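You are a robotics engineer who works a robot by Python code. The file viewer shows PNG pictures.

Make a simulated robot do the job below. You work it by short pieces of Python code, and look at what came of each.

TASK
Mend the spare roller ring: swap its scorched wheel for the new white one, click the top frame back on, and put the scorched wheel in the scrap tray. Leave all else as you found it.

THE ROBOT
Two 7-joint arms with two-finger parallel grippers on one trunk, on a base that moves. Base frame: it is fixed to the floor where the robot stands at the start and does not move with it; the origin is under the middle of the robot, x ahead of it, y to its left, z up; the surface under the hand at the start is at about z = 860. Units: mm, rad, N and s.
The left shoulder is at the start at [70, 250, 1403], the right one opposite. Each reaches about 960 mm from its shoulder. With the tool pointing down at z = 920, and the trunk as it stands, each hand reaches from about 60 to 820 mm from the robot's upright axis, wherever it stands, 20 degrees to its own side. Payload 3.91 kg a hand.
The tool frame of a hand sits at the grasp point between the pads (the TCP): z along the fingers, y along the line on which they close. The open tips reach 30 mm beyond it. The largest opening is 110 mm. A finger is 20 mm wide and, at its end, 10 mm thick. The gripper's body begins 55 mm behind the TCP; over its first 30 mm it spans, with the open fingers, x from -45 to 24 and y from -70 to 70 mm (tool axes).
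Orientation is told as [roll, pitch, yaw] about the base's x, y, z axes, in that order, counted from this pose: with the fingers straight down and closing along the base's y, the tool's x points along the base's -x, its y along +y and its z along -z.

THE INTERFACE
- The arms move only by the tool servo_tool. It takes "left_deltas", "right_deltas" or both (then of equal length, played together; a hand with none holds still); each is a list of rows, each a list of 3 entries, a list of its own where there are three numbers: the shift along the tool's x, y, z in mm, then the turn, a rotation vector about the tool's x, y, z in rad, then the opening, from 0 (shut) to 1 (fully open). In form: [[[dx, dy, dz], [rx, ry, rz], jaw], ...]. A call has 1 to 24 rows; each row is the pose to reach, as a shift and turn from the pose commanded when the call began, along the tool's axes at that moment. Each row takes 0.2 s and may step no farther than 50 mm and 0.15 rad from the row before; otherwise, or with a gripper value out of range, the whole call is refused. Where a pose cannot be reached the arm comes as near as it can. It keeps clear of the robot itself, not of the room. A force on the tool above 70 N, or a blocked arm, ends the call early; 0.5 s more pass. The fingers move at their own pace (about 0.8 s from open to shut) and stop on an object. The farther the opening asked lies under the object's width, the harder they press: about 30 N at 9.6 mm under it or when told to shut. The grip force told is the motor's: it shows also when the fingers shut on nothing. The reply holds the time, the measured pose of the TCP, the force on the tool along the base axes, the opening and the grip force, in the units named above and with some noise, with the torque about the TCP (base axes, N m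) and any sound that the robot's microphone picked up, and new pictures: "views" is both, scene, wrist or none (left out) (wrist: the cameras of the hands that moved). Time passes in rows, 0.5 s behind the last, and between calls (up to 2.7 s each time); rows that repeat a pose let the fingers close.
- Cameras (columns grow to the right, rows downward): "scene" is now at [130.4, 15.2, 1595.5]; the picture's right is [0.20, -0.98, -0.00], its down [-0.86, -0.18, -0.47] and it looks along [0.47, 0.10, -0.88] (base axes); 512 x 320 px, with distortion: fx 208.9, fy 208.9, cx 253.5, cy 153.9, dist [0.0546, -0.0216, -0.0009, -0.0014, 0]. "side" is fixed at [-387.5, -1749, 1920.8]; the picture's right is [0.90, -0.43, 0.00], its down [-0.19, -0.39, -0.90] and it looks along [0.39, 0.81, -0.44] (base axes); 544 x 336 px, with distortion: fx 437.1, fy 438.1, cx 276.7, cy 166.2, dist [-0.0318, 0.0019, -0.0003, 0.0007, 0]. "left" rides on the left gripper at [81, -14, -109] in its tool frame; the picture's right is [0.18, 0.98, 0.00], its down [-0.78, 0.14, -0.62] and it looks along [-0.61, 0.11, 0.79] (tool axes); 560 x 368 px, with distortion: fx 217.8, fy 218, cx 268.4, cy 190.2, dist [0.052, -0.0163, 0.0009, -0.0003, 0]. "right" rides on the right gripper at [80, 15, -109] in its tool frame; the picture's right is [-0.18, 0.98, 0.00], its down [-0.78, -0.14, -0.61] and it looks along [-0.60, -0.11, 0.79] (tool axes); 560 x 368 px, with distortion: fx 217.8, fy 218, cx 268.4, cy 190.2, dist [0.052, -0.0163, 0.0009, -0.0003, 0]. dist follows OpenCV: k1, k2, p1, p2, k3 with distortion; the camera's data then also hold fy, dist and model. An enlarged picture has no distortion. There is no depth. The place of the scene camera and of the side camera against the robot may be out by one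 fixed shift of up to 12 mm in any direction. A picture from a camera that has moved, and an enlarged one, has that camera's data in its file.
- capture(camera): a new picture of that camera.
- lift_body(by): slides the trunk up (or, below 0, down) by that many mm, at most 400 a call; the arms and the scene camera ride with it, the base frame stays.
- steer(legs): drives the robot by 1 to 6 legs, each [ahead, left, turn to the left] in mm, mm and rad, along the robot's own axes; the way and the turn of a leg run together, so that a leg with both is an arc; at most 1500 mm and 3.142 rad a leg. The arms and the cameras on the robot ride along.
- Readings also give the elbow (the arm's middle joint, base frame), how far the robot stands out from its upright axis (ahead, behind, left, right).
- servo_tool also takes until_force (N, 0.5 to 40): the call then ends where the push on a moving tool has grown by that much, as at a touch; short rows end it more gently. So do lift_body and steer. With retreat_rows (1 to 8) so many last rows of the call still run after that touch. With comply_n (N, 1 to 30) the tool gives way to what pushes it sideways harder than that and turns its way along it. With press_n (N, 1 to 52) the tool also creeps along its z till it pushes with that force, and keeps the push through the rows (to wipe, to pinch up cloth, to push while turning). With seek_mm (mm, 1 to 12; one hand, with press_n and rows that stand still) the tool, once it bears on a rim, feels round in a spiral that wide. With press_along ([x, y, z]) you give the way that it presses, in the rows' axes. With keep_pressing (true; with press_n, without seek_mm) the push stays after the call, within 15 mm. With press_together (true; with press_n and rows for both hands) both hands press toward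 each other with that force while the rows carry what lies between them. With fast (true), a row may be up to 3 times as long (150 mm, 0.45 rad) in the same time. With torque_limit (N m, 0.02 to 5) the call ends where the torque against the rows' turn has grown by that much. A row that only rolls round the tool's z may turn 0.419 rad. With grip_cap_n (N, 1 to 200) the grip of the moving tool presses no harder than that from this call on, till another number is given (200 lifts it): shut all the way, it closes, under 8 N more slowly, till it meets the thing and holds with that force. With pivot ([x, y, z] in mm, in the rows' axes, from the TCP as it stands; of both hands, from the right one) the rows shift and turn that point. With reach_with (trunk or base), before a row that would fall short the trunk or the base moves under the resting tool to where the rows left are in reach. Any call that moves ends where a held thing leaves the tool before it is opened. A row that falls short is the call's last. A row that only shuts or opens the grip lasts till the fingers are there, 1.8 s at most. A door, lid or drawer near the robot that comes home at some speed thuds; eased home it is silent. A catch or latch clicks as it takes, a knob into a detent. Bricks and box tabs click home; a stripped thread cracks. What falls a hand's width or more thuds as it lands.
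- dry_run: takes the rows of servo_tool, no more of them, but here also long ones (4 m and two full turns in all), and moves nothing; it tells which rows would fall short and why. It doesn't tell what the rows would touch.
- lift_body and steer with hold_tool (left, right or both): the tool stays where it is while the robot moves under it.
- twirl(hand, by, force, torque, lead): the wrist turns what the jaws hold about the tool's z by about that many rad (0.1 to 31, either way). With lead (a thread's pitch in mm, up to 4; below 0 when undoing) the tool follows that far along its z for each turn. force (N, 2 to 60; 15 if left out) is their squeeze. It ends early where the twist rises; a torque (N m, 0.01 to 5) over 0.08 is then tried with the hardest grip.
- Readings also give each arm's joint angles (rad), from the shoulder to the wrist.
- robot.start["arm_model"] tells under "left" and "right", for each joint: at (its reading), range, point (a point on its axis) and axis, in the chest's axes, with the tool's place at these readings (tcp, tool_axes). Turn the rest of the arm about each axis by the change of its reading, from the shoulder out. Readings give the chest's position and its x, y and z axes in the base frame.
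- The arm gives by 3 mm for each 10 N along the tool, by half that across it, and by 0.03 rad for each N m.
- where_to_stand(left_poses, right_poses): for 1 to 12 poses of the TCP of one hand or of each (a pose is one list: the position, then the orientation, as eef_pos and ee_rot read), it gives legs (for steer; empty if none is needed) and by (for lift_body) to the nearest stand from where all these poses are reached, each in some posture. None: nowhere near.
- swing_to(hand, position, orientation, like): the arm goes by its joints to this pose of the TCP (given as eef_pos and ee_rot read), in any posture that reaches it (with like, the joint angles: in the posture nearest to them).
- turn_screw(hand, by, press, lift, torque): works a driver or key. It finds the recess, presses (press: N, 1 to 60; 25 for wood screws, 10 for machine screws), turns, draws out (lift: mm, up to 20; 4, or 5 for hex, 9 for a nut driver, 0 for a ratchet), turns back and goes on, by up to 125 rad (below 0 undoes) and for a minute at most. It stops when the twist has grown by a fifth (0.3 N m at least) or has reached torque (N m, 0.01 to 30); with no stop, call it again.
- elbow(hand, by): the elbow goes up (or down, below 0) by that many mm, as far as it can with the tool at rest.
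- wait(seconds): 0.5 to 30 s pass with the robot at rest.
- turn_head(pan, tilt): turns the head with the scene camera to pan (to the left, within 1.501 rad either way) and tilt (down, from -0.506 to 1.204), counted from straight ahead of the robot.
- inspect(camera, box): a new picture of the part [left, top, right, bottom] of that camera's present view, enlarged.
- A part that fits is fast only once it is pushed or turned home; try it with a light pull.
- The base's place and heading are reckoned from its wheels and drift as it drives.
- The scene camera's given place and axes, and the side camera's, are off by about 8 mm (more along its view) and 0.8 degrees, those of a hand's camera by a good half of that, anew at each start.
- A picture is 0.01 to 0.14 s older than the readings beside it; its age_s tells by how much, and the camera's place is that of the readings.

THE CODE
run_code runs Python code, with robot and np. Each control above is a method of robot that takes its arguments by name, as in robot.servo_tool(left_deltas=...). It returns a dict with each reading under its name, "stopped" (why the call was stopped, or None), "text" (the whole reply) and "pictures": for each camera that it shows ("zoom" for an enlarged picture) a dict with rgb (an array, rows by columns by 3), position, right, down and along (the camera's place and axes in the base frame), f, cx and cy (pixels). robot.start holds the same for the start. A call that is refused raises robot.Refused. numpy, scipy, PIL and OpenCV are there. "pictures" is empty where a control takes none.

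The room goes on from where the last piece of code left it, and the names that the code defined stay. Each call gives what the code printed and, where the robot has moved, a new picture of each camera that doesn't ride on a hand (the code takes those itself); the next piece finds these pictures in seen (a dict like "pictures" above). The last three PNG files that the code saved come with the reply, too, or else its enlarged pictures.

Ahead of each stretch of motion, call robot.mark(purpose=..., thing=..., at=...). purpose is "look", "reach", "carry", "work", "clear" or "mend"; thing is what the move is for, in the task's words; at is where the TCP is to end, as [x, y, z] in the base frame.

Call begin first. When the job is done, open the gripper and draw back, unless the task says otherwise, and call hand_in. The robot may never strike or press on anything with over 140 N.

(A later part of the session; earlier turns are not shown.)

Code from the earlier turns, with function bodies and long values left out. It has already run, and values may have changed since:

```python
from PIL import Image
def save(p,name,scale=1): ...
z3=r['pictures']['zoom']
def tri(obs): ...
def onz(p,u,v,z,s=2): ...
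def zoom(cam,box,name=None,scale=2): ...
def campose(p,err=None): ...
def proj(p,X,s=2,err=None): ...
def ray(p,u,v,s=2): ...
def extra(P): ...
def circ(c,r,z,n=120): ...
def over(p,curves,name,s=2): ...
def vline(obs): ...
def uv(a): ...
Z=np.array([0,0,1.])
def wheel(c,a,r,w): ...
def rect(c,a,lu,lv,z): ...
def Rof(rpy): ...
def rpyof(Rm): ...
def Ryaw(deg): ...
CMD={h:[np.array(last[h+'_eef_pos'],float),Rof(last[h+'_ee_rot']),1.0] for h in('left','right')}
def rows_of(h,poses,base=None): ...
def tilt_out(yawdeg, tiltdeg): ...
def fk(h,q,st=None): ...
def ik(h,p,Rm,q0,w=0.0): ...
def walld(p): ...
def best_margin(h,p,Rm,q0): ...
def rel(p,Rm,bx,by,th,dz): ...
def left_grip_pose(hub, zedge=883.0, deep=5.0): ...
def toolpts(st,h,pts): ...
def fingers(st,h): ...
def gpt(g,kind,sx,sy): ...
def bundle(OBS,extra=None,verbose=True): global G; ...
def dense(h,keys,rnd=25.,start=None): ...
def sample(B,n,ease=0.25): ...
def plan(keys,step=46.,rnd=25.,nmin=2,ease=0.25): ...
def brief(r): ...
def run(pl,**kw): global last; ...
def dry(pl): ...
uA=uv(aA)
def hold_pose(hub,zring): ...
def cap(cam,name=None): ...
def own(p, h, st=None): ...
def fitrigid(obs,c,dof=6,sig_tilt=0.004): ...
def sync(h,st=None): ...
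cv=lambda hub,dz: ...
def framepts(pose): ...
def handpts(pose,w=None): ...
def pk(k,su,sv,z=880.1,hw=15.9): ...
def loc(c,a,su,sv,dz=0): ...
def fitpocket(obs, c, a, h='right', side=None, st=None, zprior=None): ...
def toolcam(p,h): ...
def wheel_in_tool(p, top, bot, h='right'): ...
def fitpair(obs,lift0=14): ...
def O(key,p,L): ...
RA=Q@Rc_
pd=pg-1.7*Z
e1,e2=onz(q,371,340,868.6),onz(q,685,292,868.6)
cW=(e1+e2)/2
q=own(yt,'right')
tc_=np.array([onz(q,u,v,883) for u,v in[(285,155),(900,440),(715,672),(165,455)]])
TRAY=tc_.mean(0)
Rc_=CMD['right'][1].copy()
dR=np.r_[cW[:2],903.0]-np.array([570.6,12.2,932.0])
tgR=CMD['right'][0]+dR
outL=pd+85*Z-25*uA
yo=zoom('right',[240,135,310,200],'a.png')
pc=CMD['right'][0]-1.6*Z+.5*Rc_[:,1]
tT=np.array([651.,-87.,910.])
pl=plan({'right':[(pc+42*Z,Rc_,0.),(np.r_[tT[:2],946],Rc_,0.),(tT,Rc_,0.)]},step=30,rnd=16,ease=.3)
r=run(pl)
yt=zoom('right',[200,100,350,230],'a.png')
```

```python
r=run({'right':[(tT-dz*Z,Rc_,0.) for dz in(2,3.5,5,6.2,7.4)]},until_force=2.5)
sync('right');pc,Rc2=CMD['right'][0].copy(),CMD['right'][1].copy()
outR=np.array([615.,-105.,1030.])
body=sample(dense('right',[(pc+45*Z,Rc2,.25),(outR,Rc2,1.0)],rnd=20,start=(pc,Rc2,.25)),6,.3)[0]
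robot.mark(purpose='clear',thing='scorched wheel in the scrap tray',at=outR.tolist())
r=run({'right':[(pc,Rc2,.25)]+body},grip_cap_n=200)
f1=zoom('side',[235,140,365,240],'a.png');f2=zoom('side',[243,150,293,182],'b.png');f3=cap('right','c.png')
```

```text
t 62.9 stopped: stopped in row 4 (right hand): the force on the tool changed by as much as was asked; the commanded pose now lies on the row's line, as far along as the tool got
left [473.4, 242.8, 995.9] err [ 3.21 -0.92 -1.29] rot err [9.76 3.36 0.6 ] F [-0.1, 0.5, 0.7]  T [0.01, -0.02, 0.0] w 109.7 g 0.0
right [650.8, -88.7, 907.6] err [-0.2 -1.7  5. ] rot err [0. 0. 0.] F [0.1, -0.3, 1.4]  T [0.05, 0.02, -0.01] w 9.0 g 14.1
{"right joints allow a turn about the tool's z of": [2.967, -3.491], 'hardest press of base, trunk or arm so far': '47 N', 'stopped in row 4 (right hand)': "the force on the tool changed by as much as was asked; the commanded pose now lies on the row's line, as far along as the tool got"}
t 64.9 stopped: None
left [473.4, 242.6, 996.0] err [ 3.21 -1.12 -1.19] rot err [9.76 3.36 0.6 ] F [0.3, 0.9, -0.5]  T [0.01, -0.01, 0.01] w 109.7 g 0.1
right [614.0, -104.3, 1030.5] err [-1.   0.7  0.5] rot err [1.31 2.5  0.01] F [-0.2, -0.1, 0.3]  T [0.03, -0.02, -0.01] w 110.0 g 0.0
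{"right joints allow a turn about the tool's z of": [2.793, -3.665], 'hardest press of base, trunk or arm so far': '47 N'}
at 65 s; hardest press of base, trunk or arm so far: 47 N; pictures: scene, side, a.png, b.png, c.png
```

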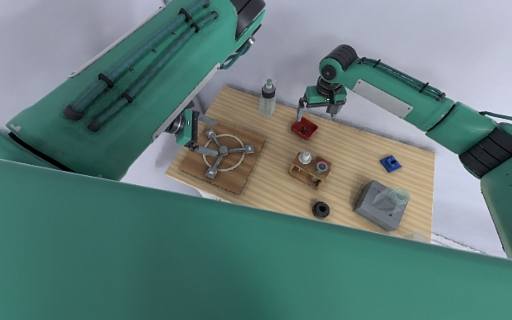

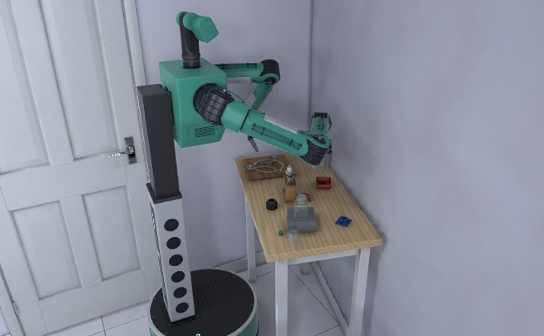

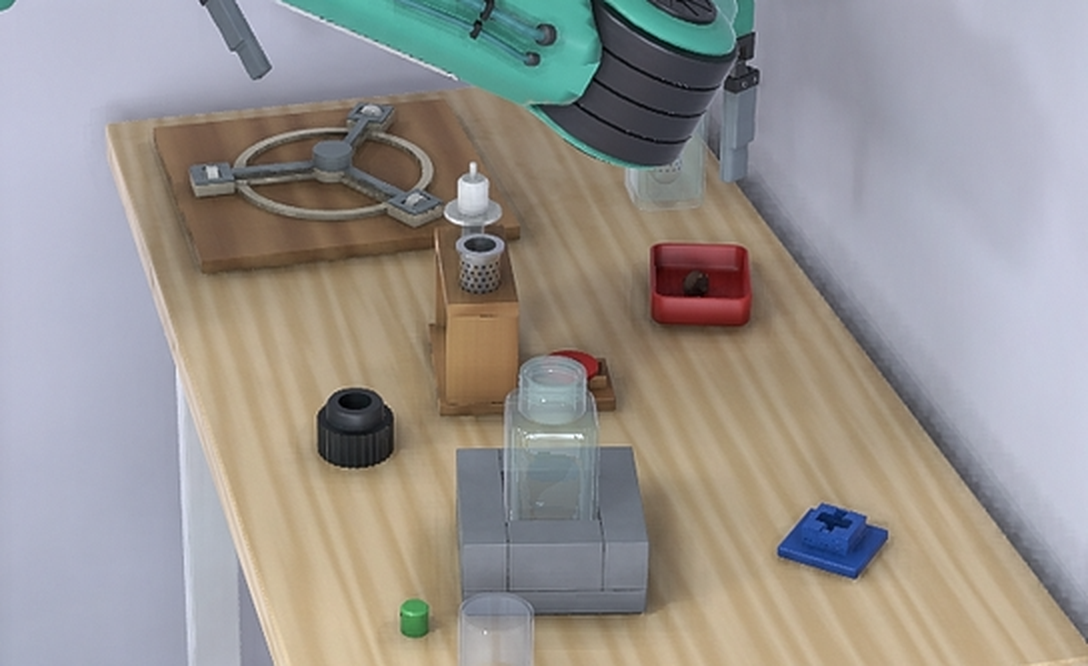

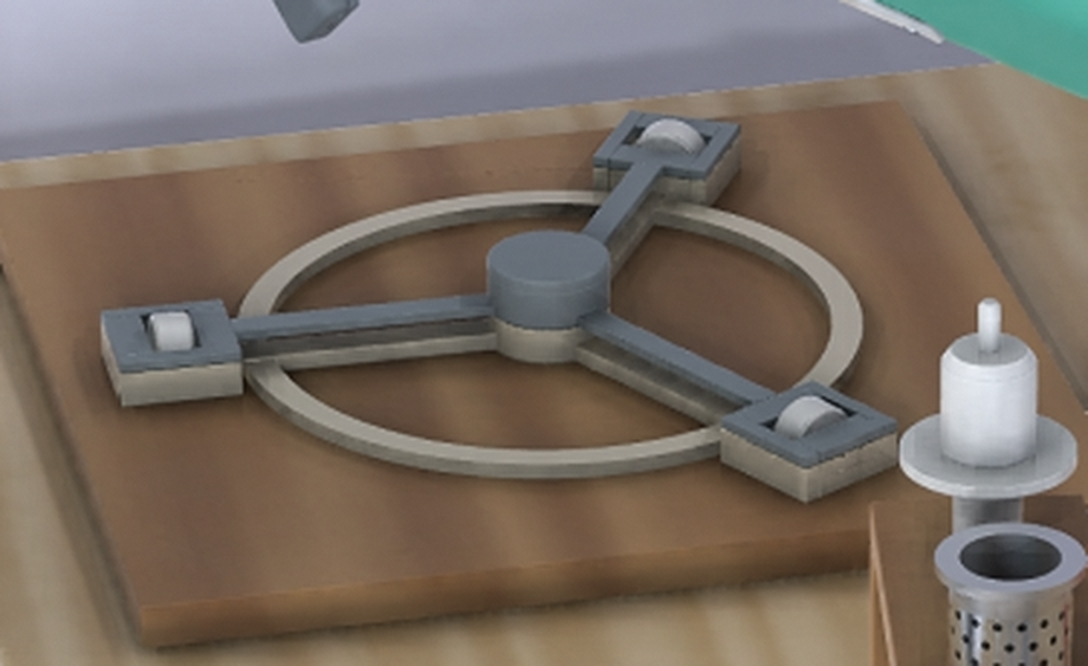

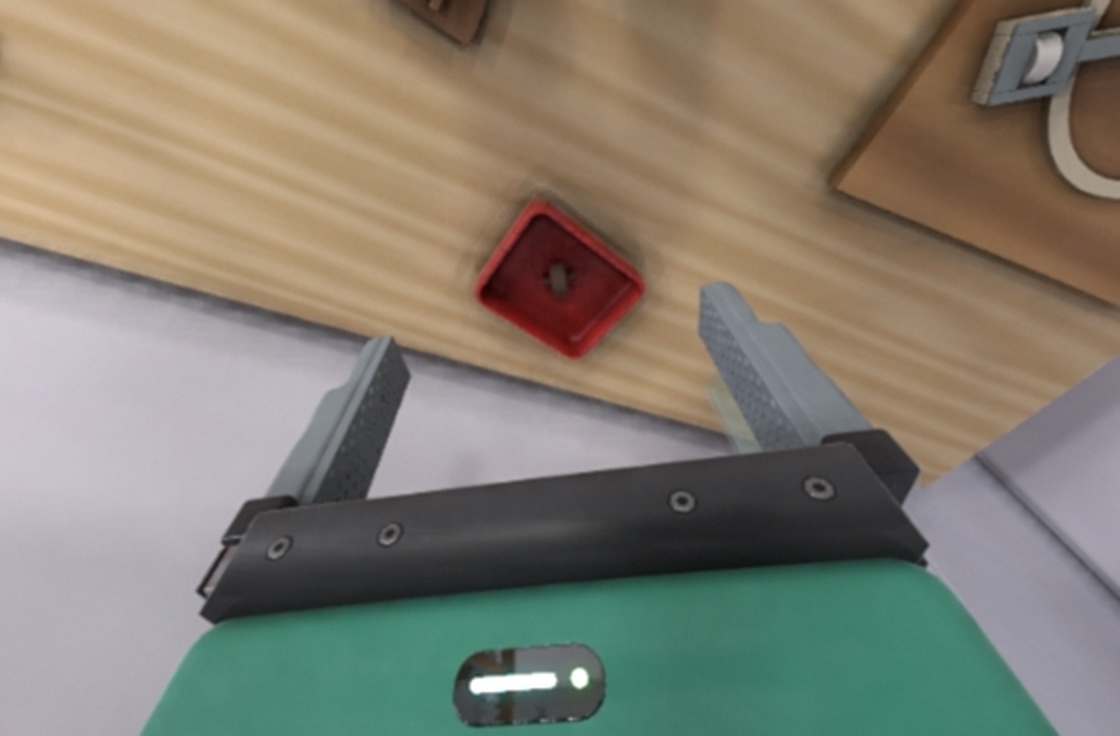

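```python
f4=zoom('side',[230,140,370,250])
a=np.asarray(z3['rgb']).astype(np.uint8);b=np.asarray(f4['rgb']).astype(np.uint8)
d=np.clip(np.abs(a.astype(int)-b.astype(int))*3,0,255).astype(np.uint8)
Image.fromarray(np.vstack([np.hstack([a,b]),np.hstack([d,((a.astype(int)+b)//2).astype(np.uint8)])])).save('a.png')
f5=zoom('scene',[190,122,265,185],'b.png')
```

```text
at 65 s; hardest press of base, trunk or arm so far: 47 N; pictures: a.png, b.png
```

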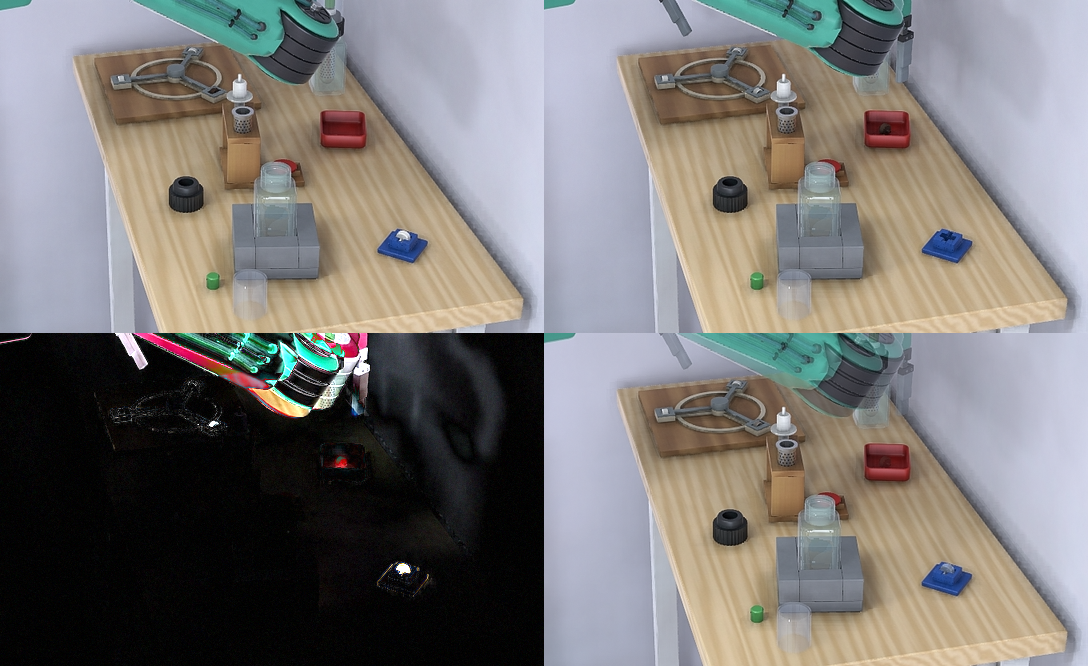

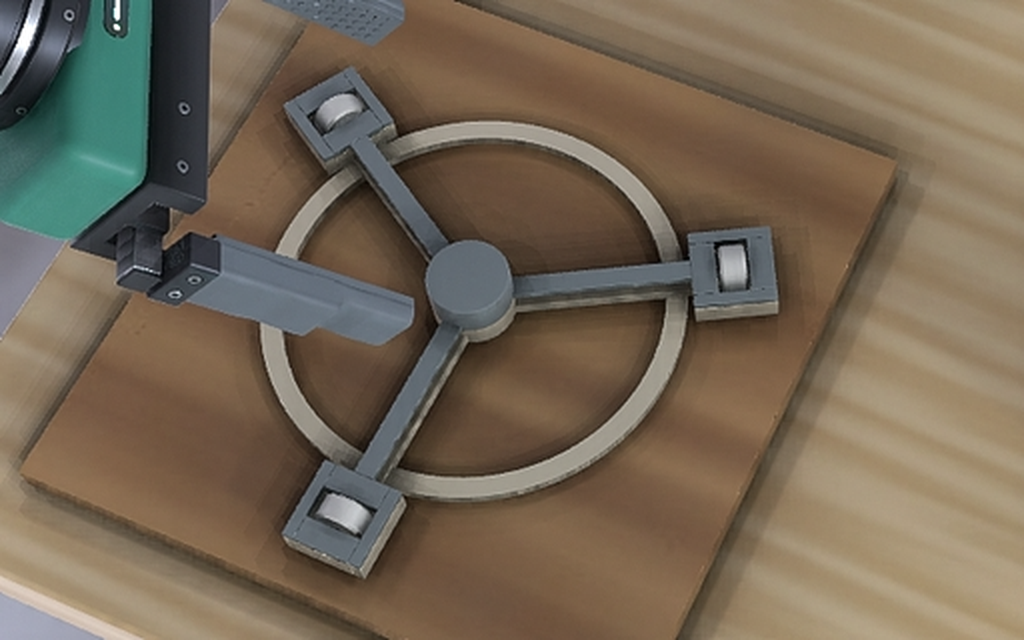

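Request:
hand_in()

```text
Handed in.
```

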